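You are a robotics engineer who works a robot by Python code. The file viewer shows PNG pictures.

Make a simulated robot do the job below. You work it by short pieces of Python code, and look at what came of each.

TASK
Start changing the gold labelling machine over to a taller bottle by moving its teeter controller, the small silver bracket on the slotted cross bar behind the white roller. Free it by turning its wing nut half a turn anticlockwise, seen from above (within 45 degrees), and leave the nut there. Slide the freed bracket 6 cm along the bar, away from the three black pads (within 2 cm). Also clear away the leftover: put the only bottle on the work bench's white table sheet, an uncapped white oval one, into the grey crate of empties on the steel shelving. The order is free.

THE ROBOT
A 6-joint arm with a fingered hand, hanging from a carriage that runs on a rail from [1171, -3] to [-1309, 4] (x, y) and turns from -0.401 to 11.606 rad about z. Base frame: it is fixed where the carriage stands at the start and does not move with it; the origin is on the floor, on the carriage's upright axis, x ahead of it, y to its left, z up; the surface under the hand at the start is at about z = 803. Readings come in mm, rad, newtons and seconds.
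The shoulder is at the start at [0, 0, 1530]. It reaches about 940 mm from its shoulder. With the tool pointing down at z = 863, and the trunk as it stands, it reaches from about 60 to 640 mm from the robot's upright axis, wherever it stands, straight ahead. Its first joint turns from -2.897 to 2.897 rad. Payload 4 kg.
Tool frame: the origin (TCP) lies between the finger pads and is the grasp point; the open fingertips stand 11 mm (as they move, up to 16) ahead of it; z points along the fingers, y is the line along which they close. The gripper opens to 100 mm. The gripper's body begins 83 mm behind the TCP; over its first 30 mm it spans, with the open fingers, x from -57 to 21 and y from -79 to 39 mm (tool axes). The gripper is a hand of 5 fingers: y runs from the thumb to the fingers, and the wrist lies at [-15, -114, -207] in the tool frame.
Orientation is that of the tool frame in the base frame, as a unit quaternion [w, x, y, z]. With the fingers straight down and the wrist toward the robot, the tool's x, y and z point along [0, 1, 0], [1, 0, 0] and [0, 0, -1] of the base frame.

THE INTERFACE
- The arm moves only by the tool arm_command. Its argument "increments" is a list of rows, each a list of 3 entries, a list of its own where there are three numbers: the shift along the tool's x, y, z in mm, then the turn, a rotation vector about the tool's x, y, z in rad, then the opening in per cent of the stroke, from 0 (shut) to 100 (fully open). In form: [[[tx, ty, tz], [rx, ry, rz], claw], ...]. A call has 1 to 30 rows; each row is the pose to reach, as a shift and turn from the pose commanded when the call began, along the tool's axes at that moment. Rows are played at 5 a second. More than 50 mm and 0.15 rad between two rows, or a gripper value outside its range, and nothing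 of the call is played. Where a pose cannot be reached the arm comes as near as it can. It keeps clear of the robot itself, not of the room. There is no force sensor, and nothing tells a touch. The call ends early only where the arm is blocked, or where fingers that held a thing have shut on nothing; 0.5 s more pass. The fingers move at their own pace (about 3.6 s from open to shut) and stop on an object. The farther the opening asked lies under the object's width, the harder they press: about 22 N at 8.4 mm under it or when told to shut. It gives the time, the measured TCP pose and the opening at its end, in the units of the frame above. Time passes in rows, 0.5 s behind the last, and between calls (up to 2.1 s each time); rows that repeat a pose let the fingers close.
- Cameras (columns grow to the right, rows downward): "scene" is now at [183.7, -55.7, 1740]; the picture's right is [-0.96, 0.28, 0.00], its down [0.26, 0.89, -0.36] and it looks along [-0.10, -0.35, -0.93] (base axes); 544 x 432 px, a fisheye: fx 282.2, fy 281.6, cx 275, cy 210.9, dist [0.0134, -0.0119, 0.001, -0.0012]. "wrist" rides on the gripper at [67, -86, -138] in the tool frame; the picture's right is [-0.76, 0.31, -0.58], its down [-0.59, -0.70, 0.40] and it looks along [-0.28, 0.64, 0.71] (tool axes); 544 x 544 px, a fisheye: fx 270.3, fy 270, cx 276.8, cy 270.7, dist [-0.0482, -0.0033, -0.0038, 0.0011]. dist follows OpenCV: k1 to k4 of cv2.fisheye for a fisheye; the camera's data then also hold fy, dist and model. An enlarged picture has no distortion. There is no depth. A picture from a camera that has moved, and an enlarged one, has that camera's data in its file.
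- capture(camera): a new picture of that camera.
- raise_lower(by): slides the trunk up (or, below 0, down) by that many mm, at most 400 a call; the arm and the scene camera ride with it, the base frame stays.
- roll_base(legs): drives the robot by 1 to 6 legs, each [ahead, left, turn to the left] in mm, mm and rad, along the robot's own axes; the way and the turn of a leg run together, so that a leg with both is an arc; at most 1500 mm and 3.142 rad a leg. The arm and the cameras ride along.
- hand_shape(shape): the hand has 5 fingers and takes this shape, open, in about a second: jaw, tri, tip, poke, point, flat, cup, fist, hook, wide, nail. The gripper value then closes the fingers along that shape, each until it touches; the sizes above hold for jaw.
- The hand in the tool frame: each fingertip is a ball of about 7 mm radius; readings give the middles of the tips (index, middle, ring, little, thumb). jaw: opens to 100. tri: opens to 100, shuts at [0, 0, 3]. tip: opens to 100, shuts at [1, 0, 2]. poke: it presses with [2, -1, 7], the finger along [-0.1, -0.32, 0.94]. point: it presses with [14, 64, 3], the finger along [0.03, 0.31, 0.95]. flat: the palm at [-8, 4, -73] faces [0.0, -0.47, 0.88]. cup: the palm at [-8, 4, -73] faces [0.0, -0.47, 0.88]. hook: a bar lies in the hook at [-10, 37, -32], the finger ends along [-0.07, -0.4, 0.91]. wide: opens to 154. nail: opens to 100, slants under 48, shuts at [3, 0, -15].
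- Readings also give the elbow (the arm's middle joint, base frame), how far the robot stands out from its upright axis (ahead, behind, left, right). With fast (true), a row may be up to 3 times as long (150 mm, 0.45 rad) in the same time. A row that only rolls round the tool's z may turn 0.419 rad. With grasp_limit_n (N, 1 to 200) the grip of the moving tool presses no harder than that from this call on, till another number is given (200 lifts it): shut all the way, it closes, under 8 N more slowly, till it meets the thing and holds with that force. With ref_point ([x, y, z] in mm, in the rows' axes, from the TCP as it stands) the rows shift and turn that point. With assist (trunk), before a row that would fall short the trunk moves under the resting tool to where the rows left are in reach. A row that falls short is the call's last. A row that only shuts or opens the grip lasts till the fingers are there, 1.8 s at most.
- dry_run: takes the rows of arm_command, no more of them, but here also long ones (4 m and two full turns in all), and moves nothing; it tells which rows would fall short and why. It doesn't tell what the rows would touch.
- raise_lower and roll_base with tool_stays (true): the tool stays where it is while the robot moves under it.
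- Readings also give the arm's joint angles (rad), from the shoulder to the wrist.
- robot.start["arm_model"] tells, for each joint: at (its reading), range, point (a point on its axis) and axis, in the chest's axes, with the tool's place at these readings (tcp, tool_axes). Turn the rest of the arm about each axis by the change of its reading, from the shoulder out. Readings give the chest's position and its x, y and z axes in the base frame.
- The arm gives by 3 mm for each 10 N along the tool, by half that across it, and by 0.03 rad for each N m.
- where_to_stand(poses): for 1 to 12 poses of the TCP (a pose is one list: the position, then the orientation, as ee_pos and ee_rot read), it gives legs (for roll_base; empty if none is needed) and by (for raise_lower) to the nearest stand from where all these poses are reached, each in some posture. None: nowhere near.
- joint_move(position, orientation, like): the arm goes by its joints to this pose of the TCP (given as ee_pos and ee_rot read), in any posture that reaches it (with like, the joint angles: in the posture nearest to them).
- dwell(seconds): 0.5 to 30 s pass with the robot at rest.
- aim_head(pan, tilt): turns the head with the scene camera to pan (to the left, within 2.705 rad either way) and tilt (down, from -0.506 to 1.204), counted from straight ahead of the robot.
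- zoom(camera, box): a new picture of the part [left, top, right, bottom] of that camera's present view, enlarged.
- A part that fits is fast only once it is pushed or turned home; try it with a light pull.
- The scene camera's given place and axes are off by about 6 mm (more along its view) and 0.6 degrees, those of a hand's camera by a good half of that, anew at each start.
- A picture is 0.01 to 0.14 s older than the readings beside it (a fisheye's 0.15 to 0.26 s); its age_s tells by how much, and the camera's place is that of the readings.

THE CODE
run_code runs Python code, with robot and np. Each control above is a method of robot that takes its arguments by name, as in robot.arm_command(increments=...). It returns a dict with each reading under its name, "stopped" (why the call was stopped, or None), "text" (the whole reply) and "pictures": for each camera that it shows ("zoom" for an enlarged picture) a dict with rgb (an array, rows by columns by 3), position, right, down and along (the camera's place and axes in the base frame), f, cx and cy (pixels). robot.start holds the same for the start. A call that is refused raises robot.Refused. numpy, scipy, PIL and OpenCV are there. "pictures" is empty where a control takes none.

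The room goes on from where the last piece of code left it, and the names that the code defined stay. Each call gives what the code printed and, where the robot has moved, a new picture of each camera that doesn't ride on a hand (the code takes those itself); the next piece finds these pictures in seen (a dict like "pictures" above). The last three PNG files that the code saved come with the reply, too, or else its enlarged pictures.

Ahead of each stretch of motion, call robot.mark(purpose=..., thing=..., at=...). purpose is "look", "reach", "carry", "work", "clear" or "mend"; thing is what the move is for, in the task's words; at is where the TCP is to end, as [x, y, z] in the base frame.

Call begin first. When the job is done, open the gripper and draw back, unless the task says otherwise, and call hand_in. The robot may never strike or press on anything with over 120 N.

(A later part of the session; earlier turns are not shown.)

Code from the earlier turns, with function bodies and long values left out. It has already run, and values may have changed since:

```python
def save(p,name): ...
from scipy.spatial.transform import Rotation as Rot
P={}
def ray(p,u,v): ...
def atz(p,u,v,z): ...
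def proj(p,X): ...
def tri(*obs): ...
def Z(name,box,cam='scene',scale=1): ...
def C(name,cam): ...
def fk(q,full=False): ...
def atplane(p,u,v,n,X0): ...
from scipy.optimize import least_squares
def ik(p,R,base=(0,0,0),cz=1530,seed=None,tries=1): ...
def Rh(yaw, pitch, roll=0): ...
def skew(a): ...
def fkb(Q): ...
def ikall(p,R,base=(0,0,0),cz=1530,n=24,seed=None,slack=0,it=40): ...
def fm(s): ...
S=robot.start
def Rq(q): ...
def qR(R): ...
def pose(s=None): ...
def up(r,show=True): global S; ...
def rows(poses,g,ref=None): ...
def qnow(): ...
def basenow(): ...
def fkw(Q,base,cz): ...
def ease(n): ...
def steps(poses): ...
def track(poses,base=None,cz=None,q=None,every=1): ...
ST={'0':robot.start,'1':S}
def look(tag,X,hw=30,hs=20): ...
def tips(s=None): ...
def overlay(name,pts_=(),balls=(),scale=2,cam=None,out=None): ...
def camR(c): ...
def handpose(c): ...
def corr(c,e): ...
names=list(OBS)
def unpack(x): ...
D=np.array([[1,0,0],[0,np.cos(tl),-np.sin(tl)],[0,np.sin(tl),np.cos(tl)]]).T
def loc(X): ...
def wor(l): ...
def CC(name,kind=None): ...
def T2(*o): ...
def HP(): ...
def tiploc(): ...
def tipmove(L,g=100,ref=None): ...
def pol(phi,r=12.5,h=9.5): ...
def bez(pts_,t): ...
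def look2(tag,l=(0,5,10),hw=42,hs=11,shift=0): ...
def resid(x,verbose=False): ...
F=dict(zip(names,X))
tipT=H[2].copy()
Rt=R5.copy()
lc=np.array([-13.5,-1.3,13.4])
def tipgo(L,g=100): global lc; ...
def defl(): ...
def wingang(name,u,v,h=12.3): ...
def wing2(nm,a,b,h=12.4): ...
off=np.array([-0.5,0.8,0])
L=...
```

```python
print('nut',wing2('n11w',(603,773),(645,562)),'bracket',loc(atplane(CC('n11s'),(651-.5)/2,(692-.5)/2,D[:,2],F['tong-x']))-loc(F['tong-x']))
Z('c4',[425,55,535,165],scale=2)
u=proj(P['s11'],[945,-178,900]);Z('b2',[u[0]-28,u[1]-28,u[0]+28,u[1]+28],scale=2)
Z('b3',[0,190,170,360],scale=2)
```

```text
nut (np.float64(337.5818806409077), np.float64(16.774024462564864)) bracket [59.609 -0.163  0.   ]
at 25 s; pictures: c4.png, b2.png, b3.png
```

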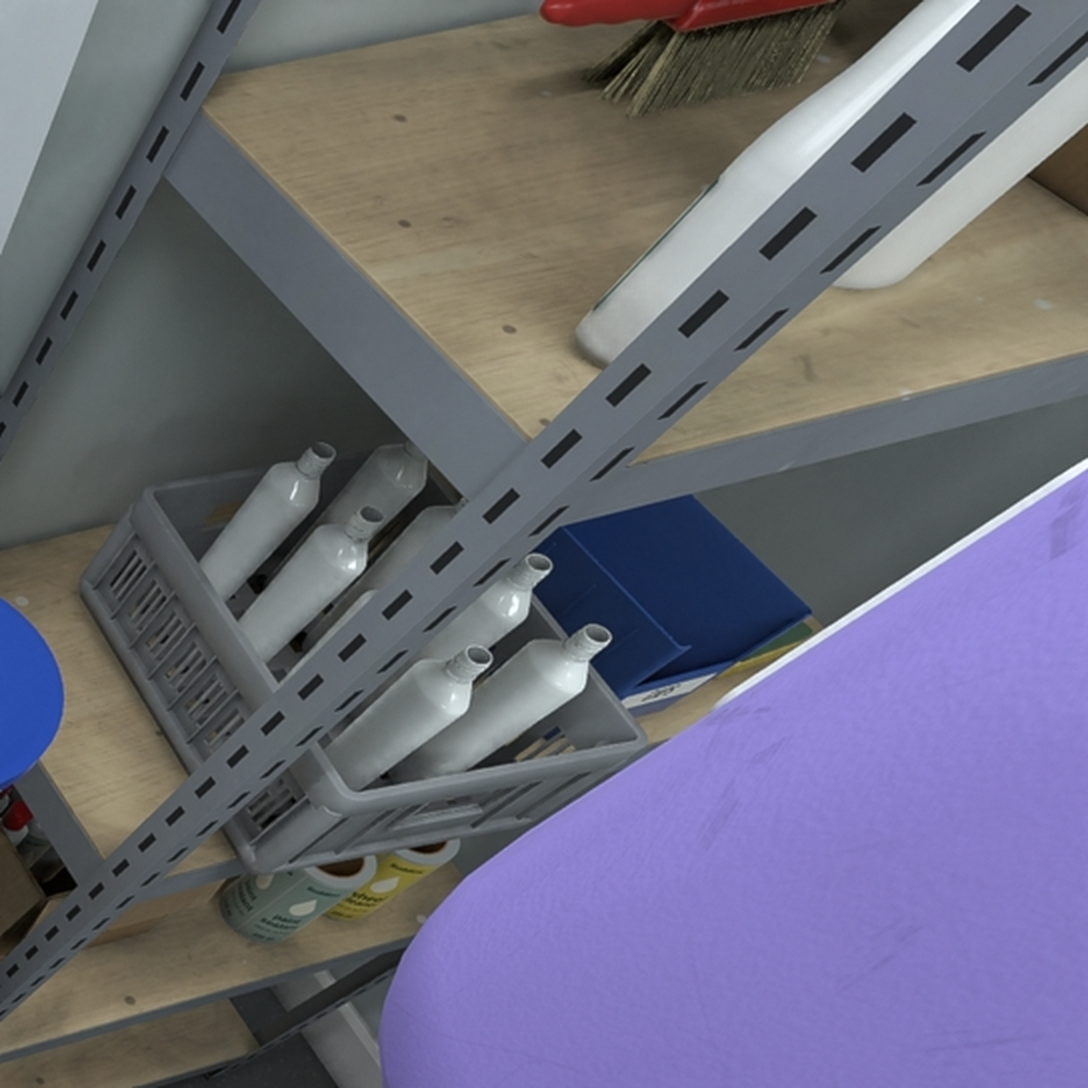

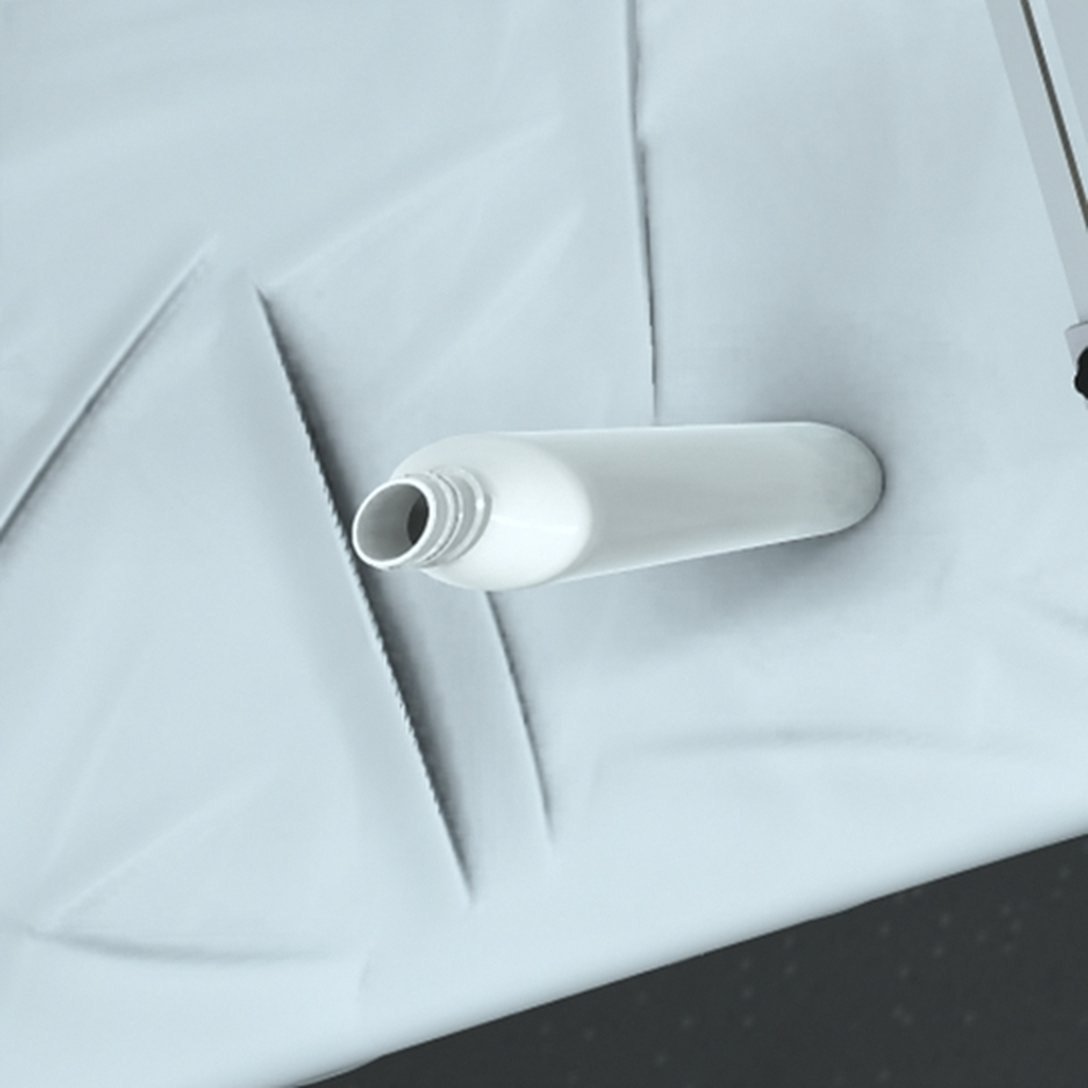

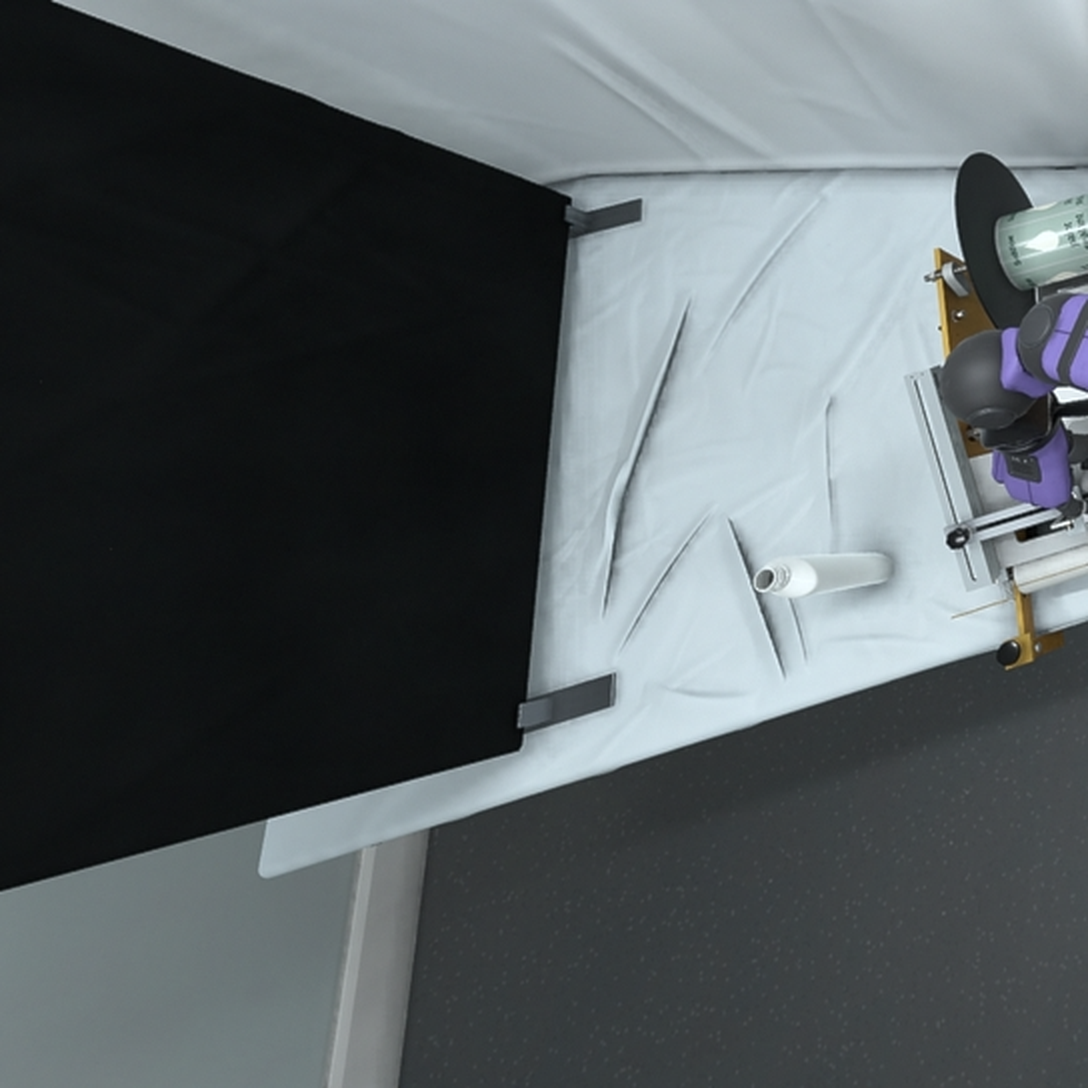

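```python
G={}
for nm,o in {
'b front L':[('c1',535,624),('c3',462,618),('c4',478,656)],
'b front R':[('c1',678,598),('c3',591,595),('c4',597,634)],
'b 2nd R':[('c1',607,516),('c3',533,517),('c4',539,563)],
'b 3rd L':[('c1',408,461),('c3',357,465),('c4',370,514)],
'b 4th L':[('c1',352,388),('c3',310,395),('c4',323,450)],
'rim BL':[('c1',149,446),('c3',135,434),('c4',148,489)],
'rim FL inner':[('c1',383,790),('c3',337,762),('c4',355,792)],
'rim FR inner':[('c1',722,727),('c3',641,704),('c4',636,738)],
'bottom FL':[('c1',277,893),('c3',247,846),('c4',254,876)],
'bottom BL':[('c1',77,566),('c3',72,535),('c4',80,588)],
'shelf spot':[('c1',9,582),('c3',12,550),('c4',22,600)],
'upper knot':[('c1',568,187),('c3',453,278),('c4',509,329)],
'upper knot2':[('c1',439,68),('c3',352,162),('c4',404,223)],
'upper edge spot':[('c1',1068,260),('c3',873,348),('c4',906,393)],
'bin corner':[('c1',930,582),('c3',836,569),('c4',812,612)],
'bin corner2':[('c1',787,622),('c3',704,605),('c4',691,648)],
'mouth':[('b1',286,533),('b2',392,523),('a3',1003,615)],
}.items():
    G[nm],e=T2(*o);print(nm,G[nm].round(),e)
def AZ(nm,u,v,z): return atz(CC(nm),(u-.5)/2,(v-.5)/2,z)
zs=G['shelf spot'][2];zu=G['upper knot'][2]
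print('shelf front',AZ('c1',170,897,zs),AZ('c1',800,728,zs),'upper front',AZ('c1',722,347,zu),AZ('c1',1080,265,zu))
yf=AZ('c1',722,347,zu)[1];print('beam bottom',atplane(CC('c1'),660/2,425/2,[0,1,0],[0,yf,0]),atplane(CC('c1'),1080/2,329/2,[0,1,0],[0,yf,0]))
print('board',AZ('b3',520,750,803),AZ('b3',570,198,803),AZ('b3',614,690,803),'table edge',AZ('b3',800,708,803))
print('bottle base',[AZ('b2',u,v,805).round() for u,v in [(886,483),(870,450),(830,425),(872,512),(835,533)]])
```

```text
b front L [-785. -487. 1143.] [0.3, 0.3, 0.2]
b front R [-892. -477. 1145.] [0.2, 0.2, 0.3]
b 2nd R [-898. -560. 1146.] [0.3, 0.2, 0.3]
b 3rd L [-801. -656. 1142.] [0.3, 0.6, 0.5]
b 4th L [-804. -737. 1145.] [0.2, 0.4, 0.1]
rim BL [-737. -821. 1061.] [0.7, 0.2, 0.8]
rim FL inner [-700. -432. 1068.] [1.9, 0.9, 1.1]
rim FR inner [-972. -409. 1069.] [0.7, 0.5, 0.3]
bottom FL [-707. -431.  946.] [1.6, 0.2, 1.8]
bottom BL [-720. -806.  962.] [0.6, 1.0, 0.6]
shelf spot [-666. -819.  947.] [0.4, 0.6, 0.6]
upper knot [-624. -581. 1373.] [0.0, 0.0, 0.0]
upper knot2 [-632. -700. 1371.] [0.1, 0.3, 0.2]
upper edge spot [-822. -454. 1373.] [0.1, 0.3, 0.2]
bin corner [-1220.  -482.  1074.] [0.8, 1.1, 0.4]
bin corner2 [-1083.  -480.  1074.] [0.6, 0.5, 0.9]
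mouth [ 957. -182.  983.] [0.5, 0.4, 0.3]
shelf front [-621.258 -454.082  947.165] [-1245.726  -452.588   947.165] upper front [-612.349 -449.556 1373.345] [-823.76  -448.931 1373.345]
beam bottom [-626.096 -449.556 1333.505] [-896.863 -449.556 1330.74 ]
board [1360.95  -104.029  803.   ] [1359.365 -814.956  803.   ] [1260.485 -136.296  803.   ] table edge [1050.826  -55.131  803.   ]
bottle base [array([ 933., -173.,  805.]), array([ 937., -184.,  805.]), array([ 949., -196.,  805.]), array([ 938., -165.,  805.]), array([ 950., -162.,  805.])]
at 25 s; pictures: none, as the robot has not moved
```

```python
def Rs(psi,th):
    a,t=np.radians([psi,th]);z=np.array([np.cos(t)*np.cos(a),np.cos(t)*np.sin(a),-np.sin(t)]);x=np.array([np.sin(t)*np.cos(a),np.sin(t)*np.sin(a),np.cos(t)])
    return np.array([x,np.cross(z,x),z]).T
print(qnow())
for th in [25]:
  for psi in [-15,-30]:
    for bx in [350,450,550,650]:
      for cz in [1450,1550,1640]:
        s=ikall([957,-182,972],Rs(psi,th),(bx,0,0),cz)
        if s:print('pick',psi,th,bx,cz,fm(s))
for psi in [-95,-110]:
  for bx in [-450,-550,-650,-800]:
    for cz in [1450,1550,1640]:
        print('place',psi,bx,cz,*[fm(ikall([-837,-455,z],Rs(psi,25),(bx,0,0),cz))[:1] for z in [1133,1270]])
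```

```text
[ 0.569  0.677  0.466 -0.593 -1.031 -1.094]
pick -15 25 350 1450 [([-0.1, 0.34, 1.12, 1.03, -0.29, 1.39], 0.44, 73)]
pick -15 25 450 1450 [([-0.14, 0.05, 1.52, 1.1, -0.35, 1.29], 0.37, 89)]
pick -15 25 450 1550 [([-0.13, 0.13, 1.07, 1.0, -0.15, 1.63], 0.47, 64)]
pick -15 25 550 1450 [([-0.21, -0.21, 1.8, 1.17, -0.35, 1.28], 0.3, 77)]
pick -15 25 550 1550 [([-0.19, -0.15, 1.38, 1.06, -0.19, 1.61], 0.4, 72)]
pick -15 25 550 1640 [([-0.18, 0.05, 0.78, 1.03, 0.02, 1.97], 0.44, 39)]
pick -15 25 650 1450 [([-0.38, -0.47, 1.97, 1.31, -0.33, 1.37], 0.15, 56)]
pick -15 25 650 1550 [([-0.36, -0.39, 1.55, 1.2, -0.21, 1.71], 0.26, 53), ([2.75, -0.86, 1.5, -1.41, -0.38, 0.3], 0.05, 73)]
pick -15 25 650 1640 [([-0.35, -0.22, 1.01, 1.14, -0.07, 2.04], 0.32, 45), ([2.76, -0.61, 0.93, -1.3, -0.32, -0.03], 0.1, 57)]
pick -30 25 350 1450 [([-0.18, 0.62, 0.61, 1.29, -0.27, 1.64], 0.17, 32)]
pick -30 25 450 1450 [([-0.23, 0.26, 1.25, 1.43, -0.34, 1.37], 0.04, 74)]
pick -30 25 450 1550 [([-0.22, 0.4, 0.61, 1.28, -0.22, 1.87], 0.19, 31)]
pick -30 25 550 1550 [([-0.31, 0.05, 1.12, 1.39, -0.3, 1.71], 0.07, 65), ([2.84, -1.02, 1.19, -1.24, -0.11, -0.13], 0.02, 70)]
pick -30 25 650 1550 [([2.69, -0.96, 1.46, -1.22, -0.08, 0.23], 0.17, 84)]
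pick -30 25 650 1640 [([2.69, -0.67, 0.86, -1.21, 0.03, -0.06], 0.17, 46), ([-0.47, -0.01, 0.73, 1.38, -0.31, 2.19], 0.08, 39)]
place -95 -450 1450 [([2.32, 0.08, 1.99, 0.05, -0.84, 1.27], 0.55, 45)] [([2.28, 0.3, 2.19, 0.22, -1.26, 1.11], 0.38, 10)]
place -95 -450 1550 [([2.32, 0.02, 1.75, 0.04, -0.54, 1.29], 0.54, 67)] [([2.31, 0.13, 2.06, 0.06, -0.95, 1.26], 0.51, 36)]
place -95 -450 1640 [([2.32, 0.03, 1.46, 0.03, -0.26, 1.3], 0.54, 80)] [([2.32, 0.04, 1.87, 0.04, -0.68, 1.28], 0.54, 57)]
place -95 -550 1450 [([1.96, -0.05, 2.15, 0.56, -0.83, 1.01], 0.41, 39)] []
place -95 -550 1550 [([2.0, -0.13, 1.91, 0.39, -0.54, 1.21], 0.66, 59)] [([1.93, 0.02, 2.23, 0.69, -0.93, 0.86], 0.34, 32)]
place -95 -550 1640 [([2.01, -0.12, 1.62, 0.33, -0.28, 1.32], 0.85, 69)] [([1.98, -0.1, 2.03, 0.45, -0.67, 1.14], 0.53, 50)]
place -95 -650 1450 [([1.52, -0.06, 2.24, 1.13, -0.69, 0.72], 0.33, 47)] [([2.06, 0.31, 2.51, -1.43, -1.85, 2.83], 0.03, 37)]
place -95 -650 1550 [([1.56, -0.18, 1.97, 0.86, -0.49, 1.12], 0.59, 61)] [([1.5, 0.03, 2.32, 1.29, -0.74, 0.5], 0.18, 42)]
place -95 -650 1640 [([1.58, -0.18, 1.67, 0.75, -0.29, 1.35], 0.71, 70)] [([1.54, -0.14, 2.1, 0.96, -0.59, 0.96], 0.46, 55)]
place -95 -800 1450 [] []
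place -95 -800 1550 [] []
place -95 -800 1640 [([0.97, -0.06, 1.54, 1.35, -0.33, 1.39], 0.11, 87)] []
place -110 -450 1450 [([2.02, 0.15, 1.94, 0.8, -0.75, 0.91], 0.62, 54)] [([1.97, 0.48, 2.13, 1.41, -0.96, 0.17], 0.06, 37)]
place -110 -450 1550 [([2.05, 0.06, 1.71, 0.61, -0.51, 1.18], 0.81, 73)] [([2.01, 0.21, 2.01, 0.92, -0.83, 0.76], 0.55, 48)]
place -110 -450 1640 [([2.07, 0.07, 1.41, 0.53, -0.27, 1.35], 0.8, 83)] [([2.04, 0.09, 1.83, 0.68, -0.63, 1.07], 0.74, 64)]
place -110 -550 1450 [([1.7, 0.09, 2.07, 1.2, -0.64, 0.72], 0.27, 60)] []
place -110 -550 1550 [([1.72, -0.02, 1.81, 0.97, -0.48, 1.1], 0.5, 74)] [([1.69, 0.17, 2.14, 1.32, -0.68, 0.53], 0.14, 55)]
place -110 -550 1640 [([1.74, -0.02, 1.51, 0.85, -0.29, 1.36], 0.61, 82)] [([1.71, 0.02, 1.94, 1.06, -0.56, 0.94], 0.41, 67)]
place -110 -650 1450 [] []
place -110 -650 1550 [([1.37, -0.01, 1.82, 1.34, -0.41, 1.04], 0.13, 86)] []
place -110 -650 1640 [([1.38, -0.02, 1.5, 1.21, -0.31, 1.38], 0.26, 86)] [([1.36, 0.03, 1.96, 1.43, -0.44, 0.85], 0.04, 80)]
place -110 -800 1450 [] []
place -110 -800 1550 [] []
place -110 -800 1640 [] []
at 25 s; pictures: none, as the robot has not moved
```

```python
Rg=Rs(-15,22);B=np.array([957,-182,972.])
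for bx,cz_ in [(400,1500),(420,1520),(440,1530)]:
    print(bx,cz_,fm(ikall(B,Rg,(bx,0,0),cz_)),fm(ikall(B-Rg[:,2]*70+[0,0,15],Rg,(bx,0,0),cz_)))
pre=B-Rg[:,2]*70+[0,0,15]
qt=ikall(pre,Rg,(440,0,0),1530)[0][0]
HPT=np.array([[14,62,3],[18,30,-18],[-10,15,-28],[-50,10,-35],[-58,0,-80],[-55,-72,-151],[-15,-104,-127],[67,-86,-120],[80,-95,-138],[24,-50,-70]])
b,cz=basenow()
pa=wor([34,6,48])-Rt@tipT
qa=ikall(pa,Rt,b,cz,seed=qnow())[0][0];print(qa,qt)
Qs=qa+np.linspace(0,1,12)[:,None]*(qt-qa);ps,JP=fkw(Qs,b,cz)
for (p,R),j,q in zip(ps,JP,Qs):
    h=HPT@R.T+p;print(p.round(),'low',h[h[:,2].argmin()].round(),'wrist',j[4].round(),'el',j[2].round(),round(np.linalg.svd(fkb(q[None])[2][0])[1][-1]))
print(Rot.from_matrix(Rt.T@Rg).magnitude())
```

```text
400 1500 [([-0.12, 0.22, 1.09, 1.01, -0.17, 1.56], 0.46, 66)] [([-0.2, 0.02, 1.5, 1.13, -0.28, 1.38], 0.33, 85)]
420 1520 [([-0.12, 0.19, 1.07, 1.0, -0.14, 1.61], 0.46, 64)] [([-0.22, -0.02, 1.47, 1.13, -0.25, 1.45], 0.34, 83)]
440 1530 [([-0.13, 0.14, 1.1, 1.01, -0.13, 1.63], 0.46, 64)] [([-0.23, -0.07, 1.49, 1.14, -0.24, 1.48], 0.33, 82)]
[ 0.602  0.575  0.776 -0.901 -1.193 -0.787] [-0.231 -0.071  1.488  1.136 -0.242  1.478]
[ 614. -210. 1017.] low [ 631. -154.  992.] wrist [ 600. -243. 1251.] el [ 332. -133. 1353.] 62
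[ 636. -179. 1005.] low [ 671. -131.  982.] wrist [ 606. -212. 1238.] el [ 327. -109. 1340.] 69
[ 656. -153.  996.] low [ 705. -117.  976.] wrist [ 608. -183. 1225.] el [ 318.  -87. 1327.] 73
[ 674. -133.  990.] low [ 732. -112.  975.] wrist [ 604. -155. 1215.] el [ 306.  -66. 1316.] 75
[ 688. -118.  988.] low [ 751. -114.  979.] wrist [ 595. -128. 1206.] el [ 292.  -48. 1306.] 78
[ 697. -110.  992.] low [ 759. -123.  989.] wrist [ 582. -103. 1199.] el [ 276.  -32. 1298.] 81
[ 700. -108. 1001.] low [ 756. -138. 1004.] wrist [ 565.  -80. 1194.] el [ 257.  -18. 1290.] 83
[ 696. -113. 1016.] low [ 743. -155. 1024.] wrist [ 545.  -60. 1190.] el [ 237.   -8. 1284.] 84
[ 684. -122. 1036.] low [ 630. -152. 1040.] wrist [ 521.  -42. 1188.] el [ 216.   -0. 1279.] 84
[ 663. -135. 1062.] low [ 605. -153. 1054.] wrist [ 494.  -27. 1187.] el [ 195.    4. 1275.] 84
[ 633. -150. 1093.] low [ 575. -157. 1072.] wrist [ 464.  -14. 1188.] el [ 173.    4. 1272.] 82
[ 594. -166. 1127.] low [ 542. -162. 1094.] wrist [ 433.   -4. 1191.] el [ 151.    2. 1271.] 82
3.1207150130360004
at 25 s; pictures: none, as the robot has not moved
```

```python
from scipy.spatial.transform import Slerp
pc0=wor(lc)-Rt@tipT
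pt_,Rt_=fkw(qt,b,cz)[0][0]
dense=fkw(qa+np.linspace(0,1,200)[:,None]*(qt-qa),b,cz)[0];Rd=Rot.from_matrix([R for p,R in dense])
arc=np.r_[0,np.cumsum((Rd[:-1].inv()*Rd[1:]).magnitude())];print(arc[-1])
w=np.r_[0,0,0,.25,.6,np.ones(22),.8,.5,.2];sarc=np.cumsum(w)/w.sum()*arc[-1];print(arc[-1]/w.sum())
Rr=Slerp(arc,Rd)(np.minimum(sarc,arc[-1])).as_matrix()
from scipy.interpolate import PchipInterpolator as PI
pp=PI([0,1,2,3,5,10,20,30],[pc0,pc0+[-4,0,3],pc0+[-9,0,14],pc0+[-12,1,30],pc0+[-12,8,55],[612,-190,1068],[604,-172,1108],pt_])(np.arange(1,31))
ps=list(zip(pp,Rr));track(ps,every=3)
for p,R in ps[::2]:
    h=HPT@R.T+p;print(p.round(),'low',h[h[:,2].argmin()].round(),'miny',h[h[:,1].argmin()].round())
rw=rows(ps,100,(pc0,Rt));print(robot.dry_run(increments=rw)['text'])
```

```text
3.2838608510084772
0.13486081523648777
0 [ 620. -217.  982.] [([0.58, 0.64, 0.54, -0.64, -1.07, -1.05], 0.51, 40)]
3 [ 612. -213. 1022.] [([0.62, 0.57, 0.8, -0.94, -1.2, -0.73], 0.53, 64)]
6 [ 612. -201. 1050.] [([0.63, 0.48, 1.04, -1.06, -1.21, -0.25], 0.41, 68)]
9 [ 612. -190. 1068.] [([0.62, 0.36, 1.29, -0.99, -1.2, 0.11], 0.48, 54)]
12 [ 611. -183. 1083.] [([0.59, 0.22, 1.52, -0.74, -1.19, 0.3], 0.73, 41)]
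15 [ 608. -177. 1095.] [([0.51, 0.07, 1.7, -0.31, -1.12, 0.36], 0.87, 38)]
18 [ 605. -173. 1105.] [([0.36, -0.05, 1.79, 0.13, -0.97, 0.45], 0.77, 44)]
21 [ 602. -170. 1113.] [([0.18, -0.13, 1.8, 0.49, -0.75, 0.66], 0.76, 55)]
24 [ 599. -168. 1120.] [([-0.02, -0.14, 1.72, 0.8, -0.5, 0.99], 0.66, 69)]
27 [ 596. -166. 1125.] [([-0.19, -0.09, 1.54, 1.07, -0.29, 1.37], 0.39, 82)]
29 [ 594. -166. 1127.] [([-0.23, -0.07, 1.49, 1.14, -0.24, 1.48], 0.33, 82)]
[ 620. -217.  982.] low [ 637. -161.  957.] miny [ 600. -267. 1137.]
[ 612. -216. 1009.] low [ 629. -160.  984.] miny [ 592. -266. 1164.]
[ 612. -209. 1034.] low [ 636. -155. 1009.] miny [ 585. -258. 1189.]
[ 612. -201. 1050.] low [ 650. -155. 1028.] miny [ 623. -253. 1218.]
[ 612. -193. 1063.] low [ 661. -158. 1043.] miny [ 602. -251. 1229.]
[ 612. -188. 1073.] low [ 670. -166. 1058.] miny [ 578. -246. 1236.]
[ 611. -183. 1083.] low [ 673. -176. 1072.] miny [ 614. -245. 1160.]
[ 609. -179. 1091.] low [ 672. -188. 1086.] miny [ 590. -242. 1164.]
[ 607. -176. 1099.] low [ 666. -199. 1099.] miny [ 565. -235. 1165.]
[ 605. -173. 1105.] low [ 657. -210. 1111.] miny [ 543. -224. 1162.]
[ 603. -171. 1111.] low [ 554. -208. 1120.] miny [ 644. -218. 1120.]
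[ 601. -169. 1115.] low [ 545. -195. 1114.] miny [ 630. -225. 1128.]
[ 599. -168. 1120.] low [ 541. -182. 1107.] miny [ 614. -228. 1134.]
[ 597. -167. 1123.] low [ 541. -170. 1099.] miny [ 599. -229. 1137.]
[ 595. -166. 1126.] low [ 543. -163. 1094.] miny [ 588. -228. 1138.]
every row is in reach
fingertips at the last pose, as now bent (base frame): [[580.0, -227.0, 1142.0], [556.0, -136.0, 1135.0], [547.0, -130.0, 1125.0], [538.0, -131.0, 1116.0], [571.0, -190.0, 1154.0]]
at 25 s; pictures: scene
```

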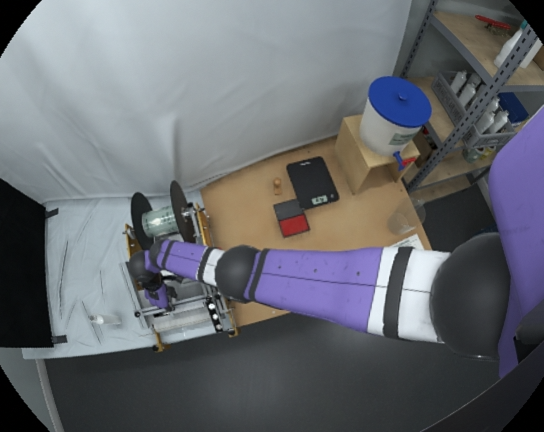

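```python
robot.mark(purpose='clear',thing='teeter controller (silver bracket)',at=pt_.round().tolist())
up(robot.arm_command(increments=rw))
if S['stopped'] is None and np.abs(qnow()-qt).max()<0.15:
    robot.mark(purpose='reach',thing='uncapped white oval bottle',at=[957,-182,972])
    up(robot.hand_shape(shape='tri'),False)
    up(robot.roll_base(legs=[[300,0,0]]))
    P['s12']=robot.capture(camera='scene')['pictures']['scene'];P['w12']=robot.capture(camera='wrist')['pictures']['wrist']
    u=proj(P['s12'],[957,-182,930]);Z('b4',[u[0]-30,u[1]-30,u[0]+30,u[1]+30],scale=2)
    overlay('w12',[[957,-182,983],[957,-182,795]])
    u=proj(P['w12'],[957,-182,900]);Z('b5',[u[0]-60,u[1]-60,u[0]+60,u[1]+60],'wrist',scale=2)
```

```text
stopped None
time 31.7
ee_pos [595.5, -166.3, 1127.3]
ee_rot [0.076, 0.823, -0.107, 0.552]
finger_gap 0.0
fingertips [[13.5, 62.1, -3.7], [-10.1, -18.6, -45.6], [-22.8, -22.1, -49.8], [-33.0, -18.4, -54.3], [18.2, 29.9, -25.1]]
joint angles [-0.229, -0.065, 0.0, 1.484, 1.136, -0.241, 1.47]
robot x, y, heading [140.1, -0.7, 0.0]
chest position [139.0, 0.8, 1643.9]
stopped None
time 34.8
ee_pos [897.1, -165.0, 1128.2]
ee_rot [0.073, 0.822, -0.106, 0.554]
finger_gap 99.9
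fingertips [[9.1, 54.9, 0.2], [-9.1, 57.5, 3.7], [-22.7, -16.5, -41.8], [-32.8, -15.7, -48.9], [-0.3, -57.8, 2.7]]
joint angles [-0.229, -0.066, 0.0, 1.482, 1.134, -0.239, 1.477]
robot x, y, heading [438.5, -2.8, -0.0]
chest position [439.2, -1.2, 1644.0]
at 35 s; pictures: scene, b4.png, w12_o.png, b5.png
```

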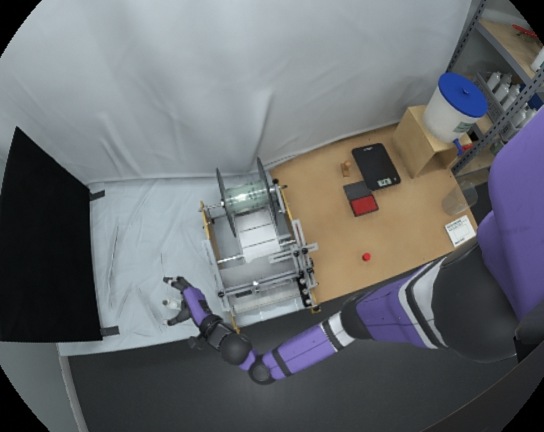

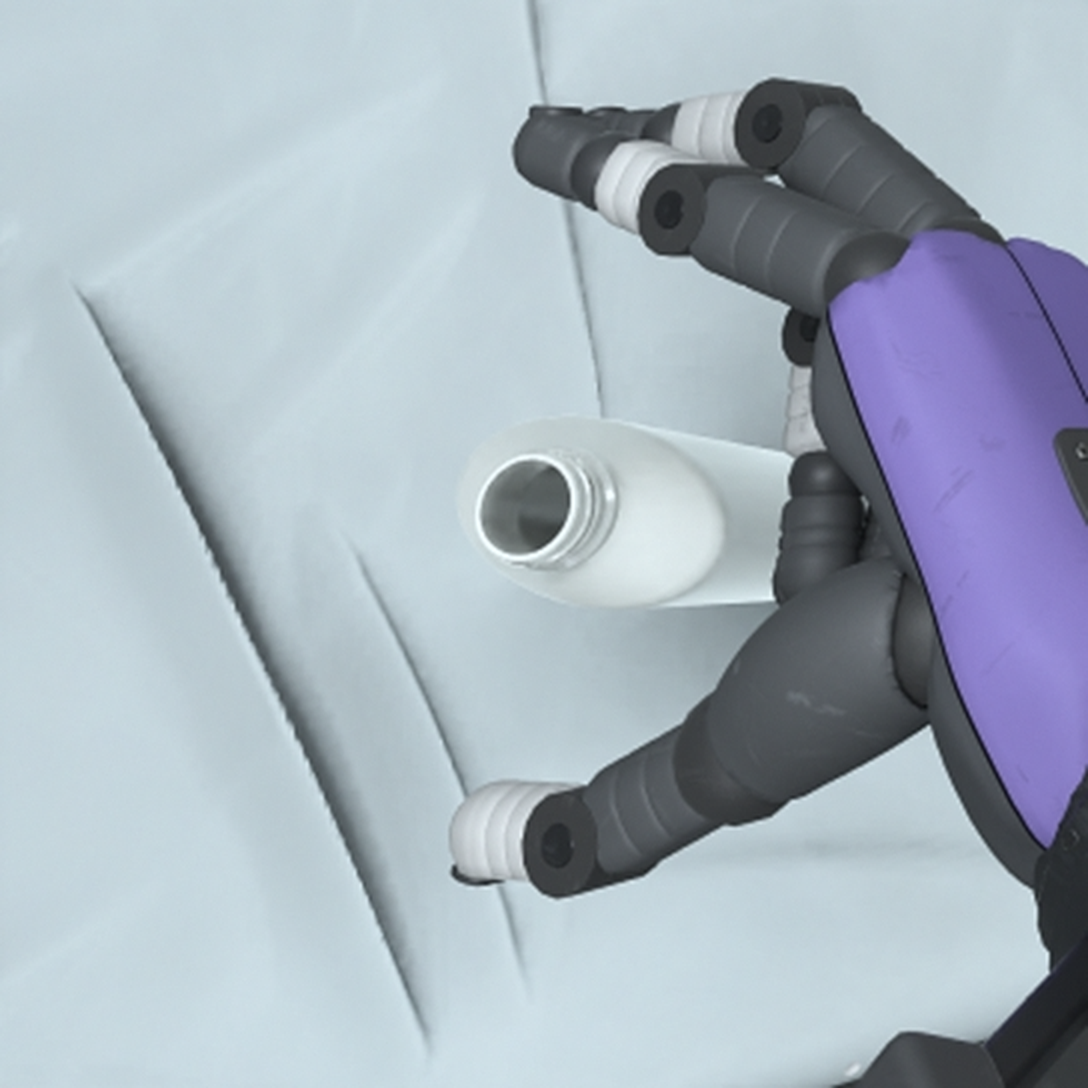

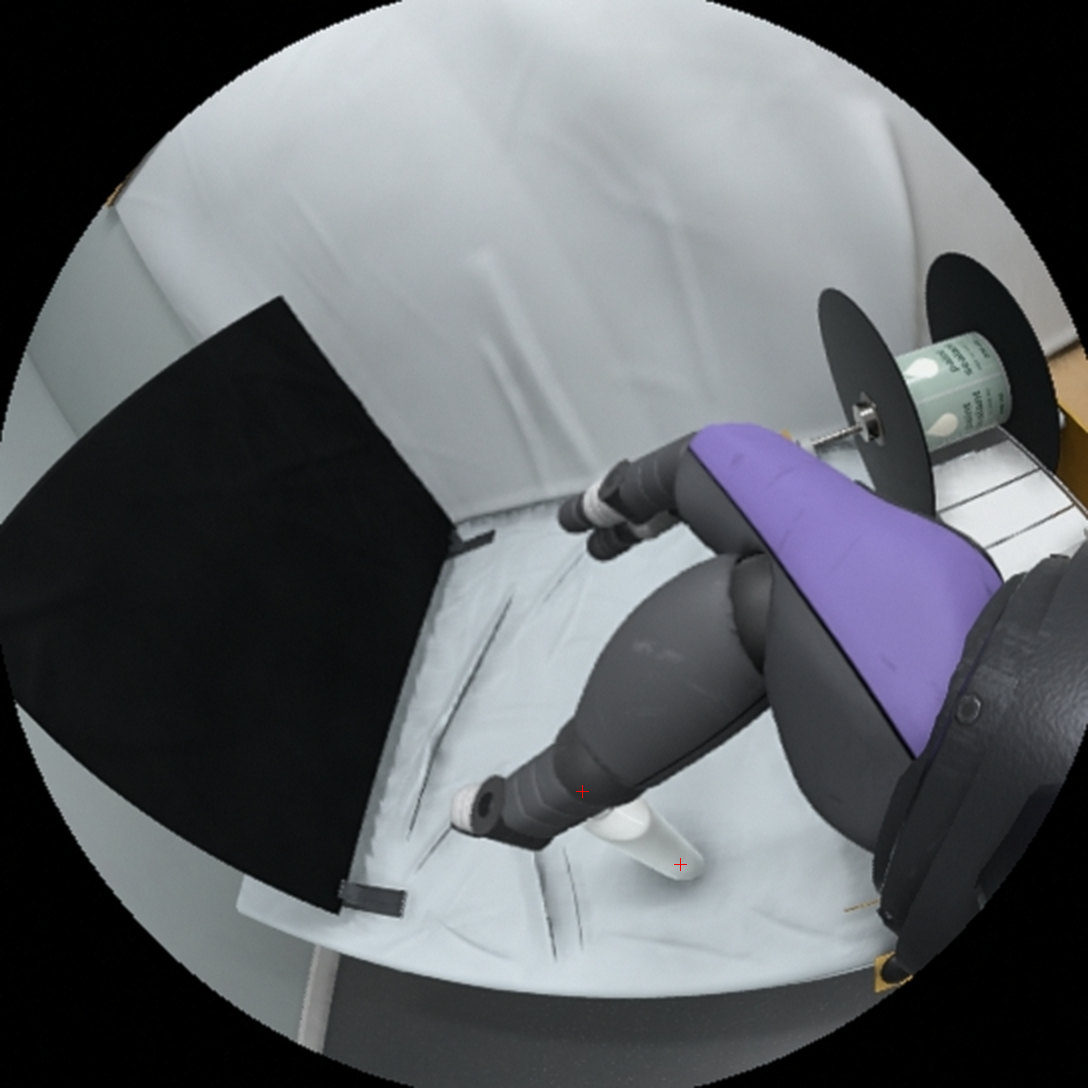

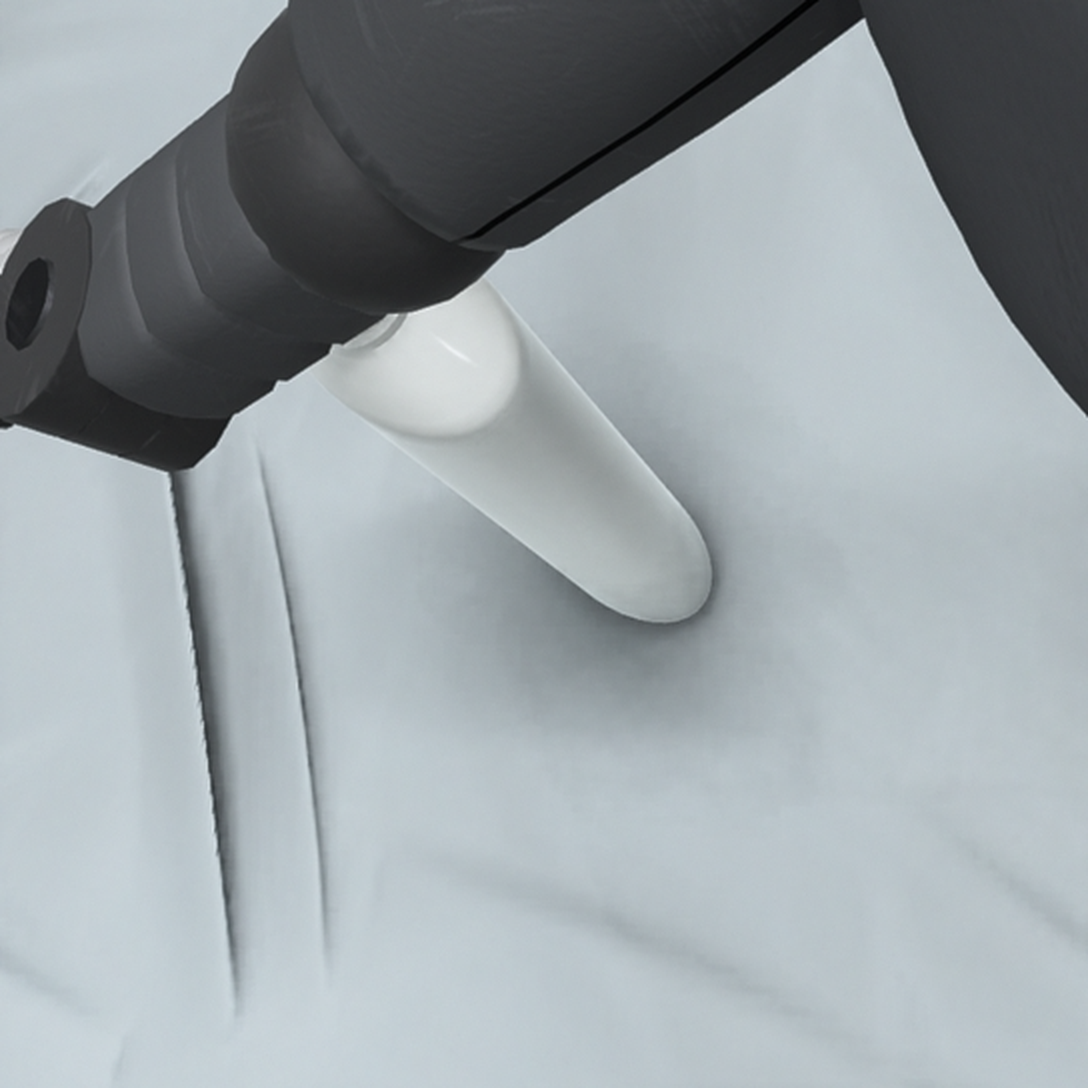

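```python
M,e=T2(('b1',286,533),('b2',392,523),('a3',1003,615),('b4',525,507));print(M,e)
print('mouth ring',[np.linalg.norm(AZ('b4',u,v,M[2])-M).round(1) for u,v in [(474,512),(577,500),(535,453),(520,562)]])
def fitell(obs,x0,fix=None):
    def r(x):
        z,a,b_,ya=x if fix is None else (x[0],*fix)
        o=[]
        for k,u,v in obs:
            d=(AZ(k,u,v,z)-M)[:2];c,s_=np.cos(ya),np.sin(ya);o.append((np.hypot((c*d[0]+s_*d[1])/a,(-s_*d[0]+c*d[1])/b_)-1)*20)
        return o
    s=least_squares(r,x0);return s.x,np.round(s.fun,1)
x,e=fitell([('b4',u,v) for u,v in [(457,495),(490,435),(560,415),(650,435),(710,485),(725,530),(700,585),(620,608),(530,592),(475,548)]]+[('b5',u,v) for u,v in [(520,350),(505,408),(440,438),(370,420)]]+[('b2',595,515),('b2',570,465),('b2',560,575),('b1',513,515)],[945,28,18,-.5]);print(x,np.degrees(x[3]),e)
print(fitell([('b5',711,580),('b5',695,612),('b5',660,623),('b2',886,483),('b2',872,512),('b1',908,450)],[800],x[1:]))
print('collar',fitell([('b4',618,500),('b4',600,545),('b4',600,462),('b2',490,510),('b5',405,320),('b5',375,346)],[965],(12.5,12.5,0)))
BOT=x
u=proj(P['s12'],wor([30,0,0]));Z('v1',[u[0]-24,u[1]-24,u[0]+24,u[1]+24]);overlay('v1',[F[n] for n in names[:11]]+[F[n]+[60,0,0] for n in names[:7]],cam=CC('v1'))
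```

```text
[ 957.672 -181.835  982.933] [0.6, 0.2, 0.4, 0.2]
mouth ring [np.float64(11.0), np.float64(10.7), np.float64(10.8), np.float64(11.0)]
[947.552  31.998  18.657  -0.542] -31.027478266789174 [-0.6  0.1  0.4 -0.2 -0.8 -0.8  0.2  0.2  0.7 -0.1  1.2  0.5 -0.2 -1.2 -0.   0.6  0.1 -0.2]
(array([812.388]), array([-1.3, -1.5, -1.9,  0.2, -1.2,  2.4]))
collar (array([963.301]), array([-1.1, -1.4, -1.3, -1.2,  3.1,  0.1]))
at 35 s; pictures: v1.png, v1_o.png
```

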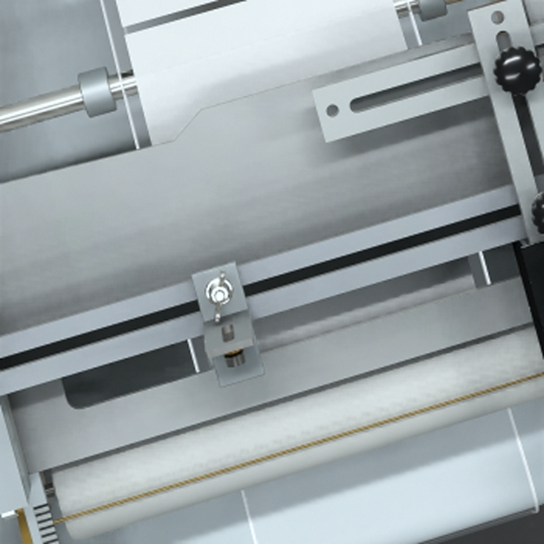

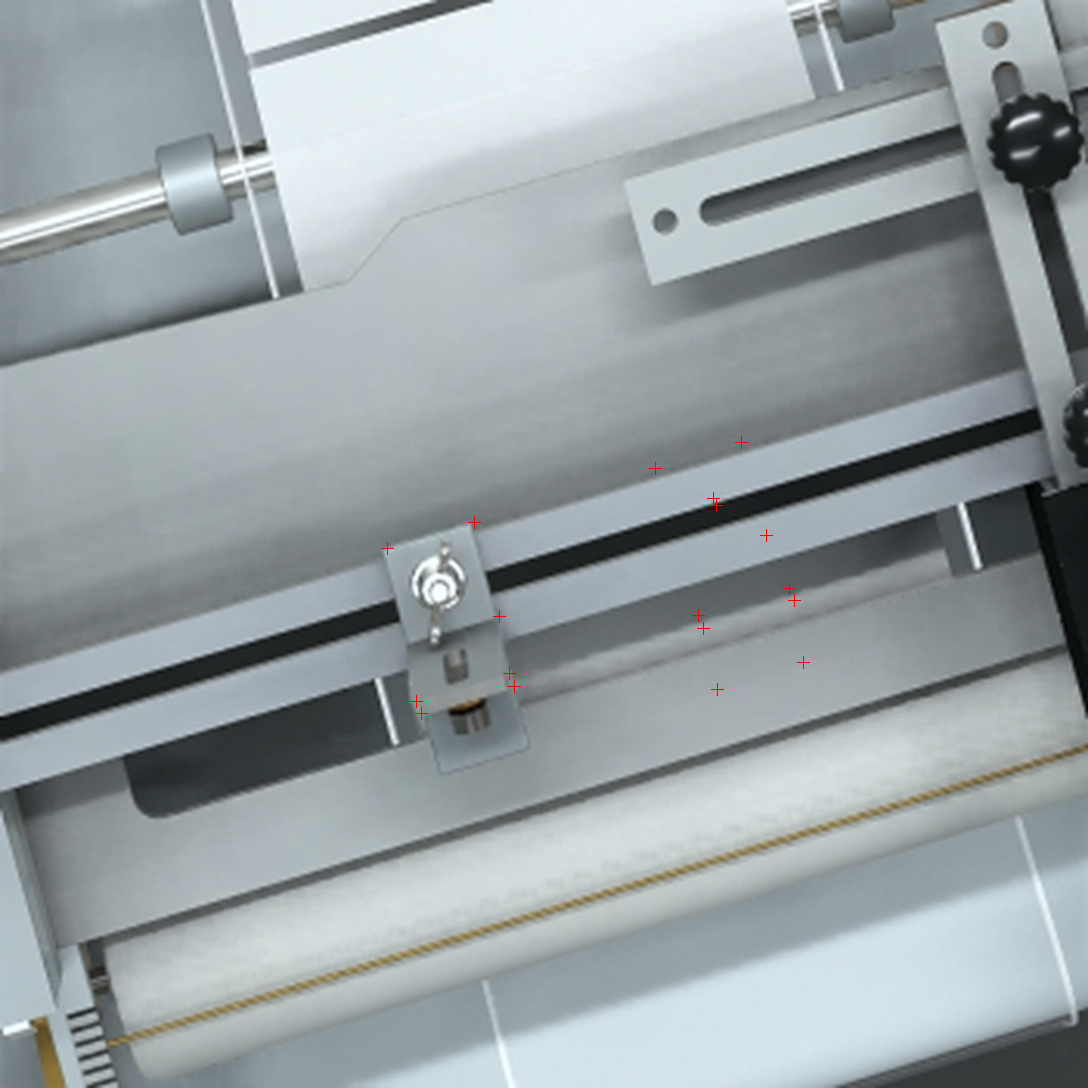

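```python
fw=np.array([np.cos(np.radians(-15)),np.sin(np.radians(-15)),0]);pg=np.array([M[0],M[1],972.])-2.5*fw
robot.mark(purpose='reach',thing='uncapped white oval bottle',at=pg.round().tolist())
up(robot.raise_lower(by=-114))
def est():
    a=HP();b_=pose();return (a[0]+b_[0])/2,Rot.from_matrix([a[1],b_[1]]).mean().as_matrix()
def line(ref,p1,R1,ts):
    sl=Slerp([0,1],Rot.from_matrix([ref[1],R1]));return [(ref[0]+(p1-ref[0])*t,sl(min(t,1)).as_matrix()) for t in ts]
ref=est();ps=line(ref,pg,Rg,ease(8))
up(robot.arm_command(increments=rows(ps,np.linspace(94,52,8),ref)))
print(est()[0],pg)
def ring(c,a,b_,ya,n=24,R=np.eye(3)):
    t=np.linspace(0,2*np.pi,n,endpoint=False);return [np.array(c)+R@Rot.from_euler('z',ya).apply([a*np.cos(x),b_*np.sin(x),0]) for x in t]
def look3(tag,X,hw=70,hs=22,pts_=()):
    for k,cam,h in [('w','wrist',hw),('s','scene',hs)]:
        c=robot.capture(camera=cam)['pictures'][cam];P[k+tag]=c;u=proj(c,X);nm='g'+tag+k
        H_,W_=c['rgb'].shape[:2];u=np.clip(u,h,[W_-h,H_-h])
        P[nm]=robot.zoom(camera=cam,box=[u[0]-h,u[1]-h,u[0]+h,u[1]+h])['pictures']['zoom']
        T=tips();overlay(nm,pts_,[(T[i],7) for i in (0,1,4)],cam=CC(nm,k))
    ST[tag]=S
look3('13',pg,100,22,ring(M,11,11,0,12))
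```

```text
stopped None
time 36.7
ee_pos [897.2, -164.5, 1012.6]
ee_rot [0.073, 0.822, -0.106, 0.555]
finger_gap 99.9
fingertips [[9.1, 54.9, 0.2], [-9.1, 57.5, 3.7], [-22.7, -16.5, -41.8], [-32.8, -15.7, -48.9], [-0.3, -57.8, 2.7]]
joint angles [-0.229, -0.066, 0.0, 1.485, 1.134, -0.239, 1.475]
robot x, y, heading [435.0, -1.2, 0.002]
chest position [439.3, -0.5, 1528.8]
stopped None
time 38.9
ee_pos [955.2, -181.2, 973.5]
ee_rot [0.073, 0.822, -0.106, 0.555]
finger_gap 53.0
fingertips [[8.0, 31.5, 4.7], [-9.2, 31.8, 2.4], [-24.2, -17.4, -40.9], [-34.1, -15.7, -49.3], [0.3, -33.5, 3.4]]
joint angles [-0.131, 0.127, 0.0, 1.112, 1.011, -0.134, 1.623]
robot x, y, heading [435.0, -1.2, 0.002]
chest position [439.3, -0.5, 1528.8]
[ 955.157 -181.794  973.029] [ 955.258 -181.187  972.   ]
at 39 s; pictures: scene, g13w_o.png, g13s_o.png
```

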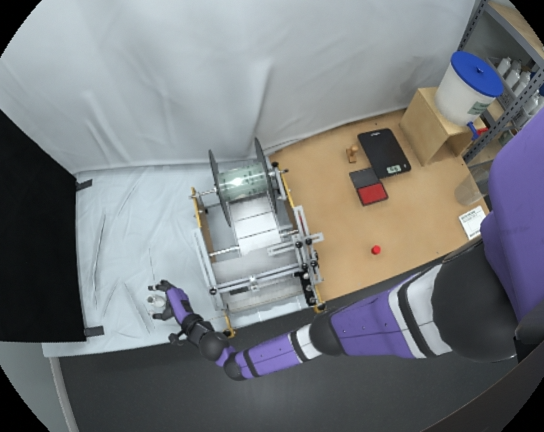

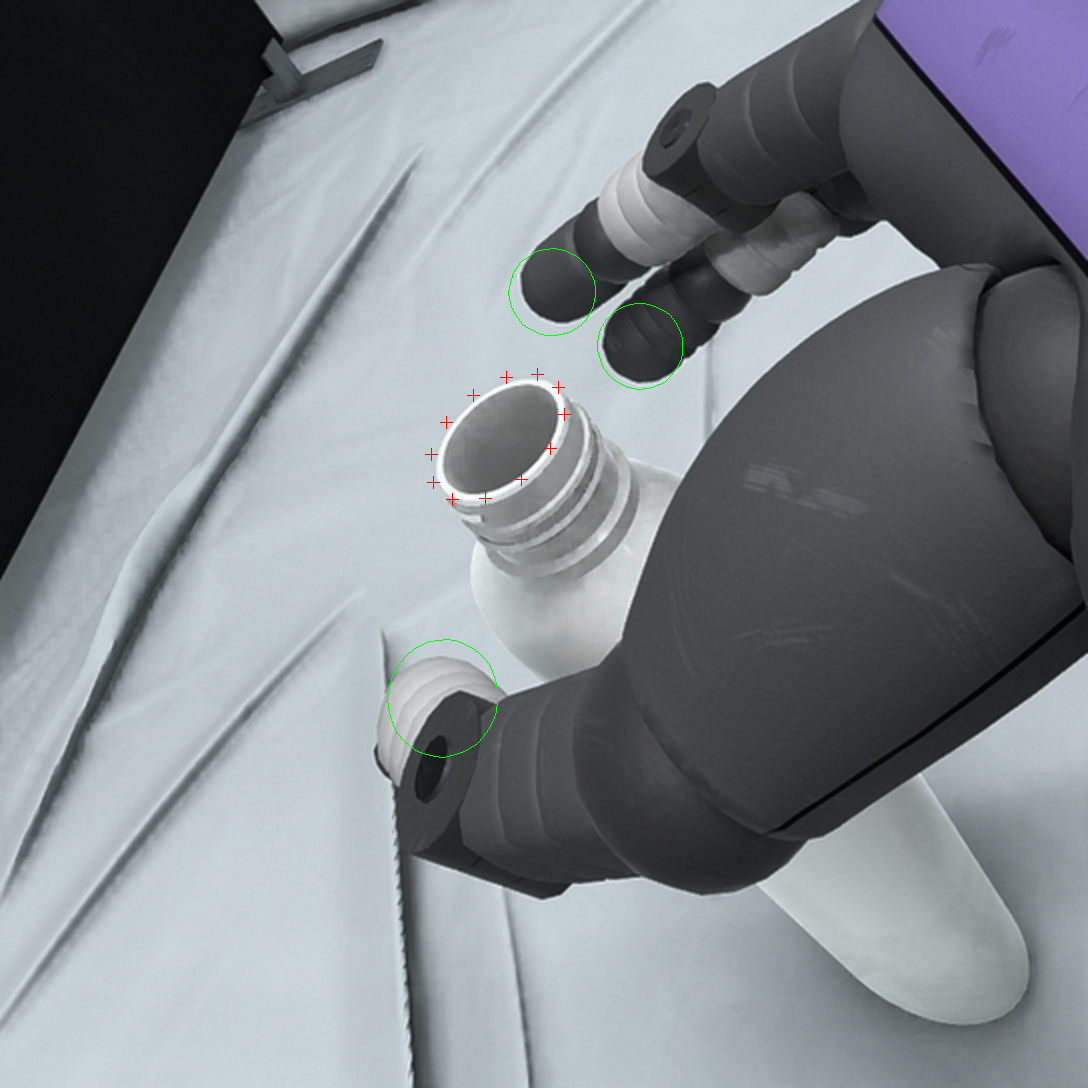

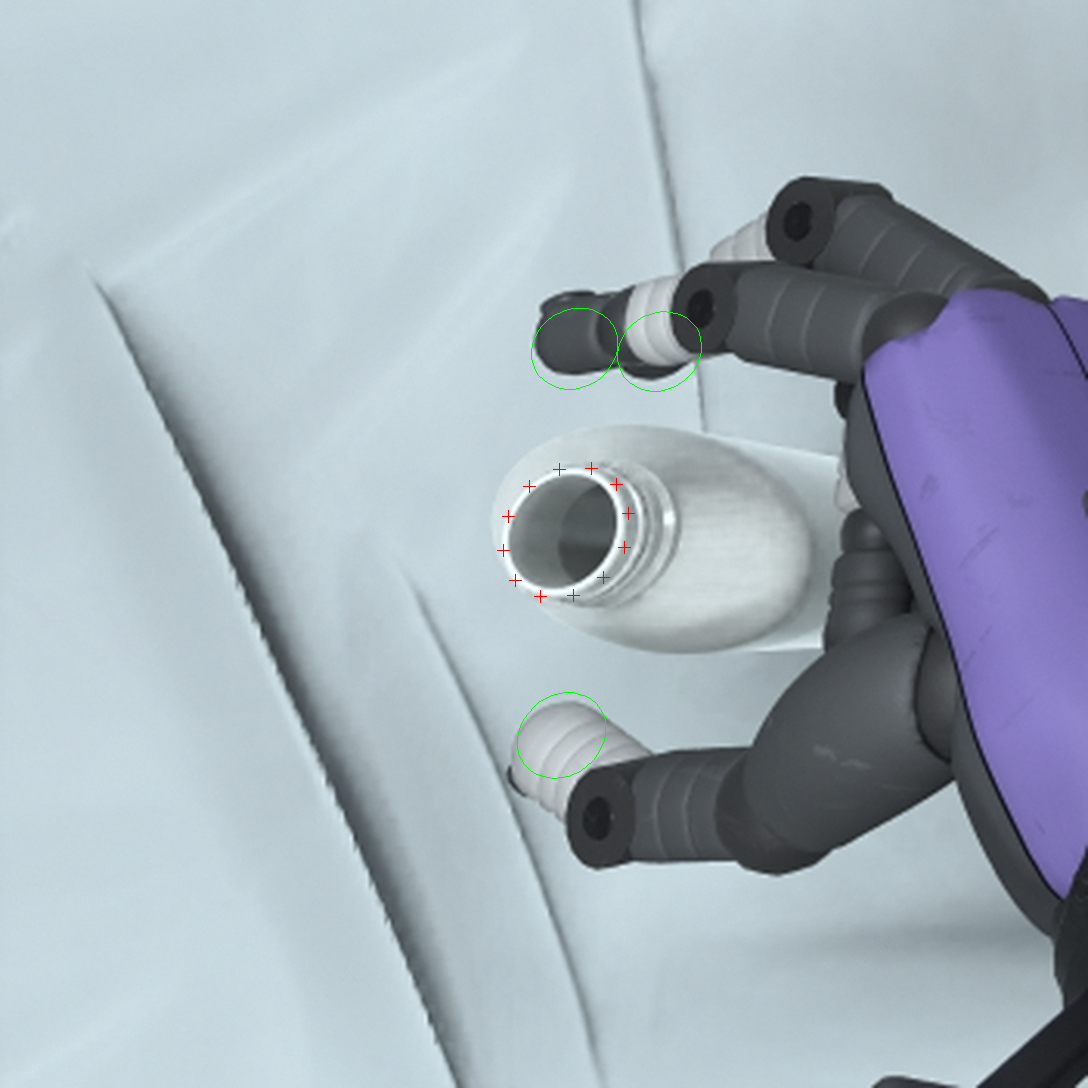

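```python
sh=(Rg.T@np.array([0,0,-0.8])).tolist()
up(robot.arm_command(increments=[[sh,[0,0,0],g] for g in [40,28,0,0]],grasp_limit_n=12))
look3('14',pg,100,22,ring(M,11,11,0,12)+ring([M[0],M[1],808],32,18.7,BOT[3],16))
```

```text
stopped None
time 41.8
ee_pos [955.4, -181.5, 972.0]
ee_rot [0.073, 0.822, -0.106, 0.554]
finger_gap 17.6
fingertips [[8.7, 14.3, 3.8], [-8.5, 14.7, 5.0], [-22.8, -18.9, -48.6], [-30.7, -18.2, -58.3], [-0.4, -17.2, 2.4]]
joint angles [-0.131, 0.129, 0.0, 1.107, 1.011, -0.131, 1.627]
robot x, y, heading [435.0, -1.2, 0.002]
chest position [439.3, -0.5, 1528.8]
at 42 s; pictures: scene, g14w_o.png, g14s_o.png
```

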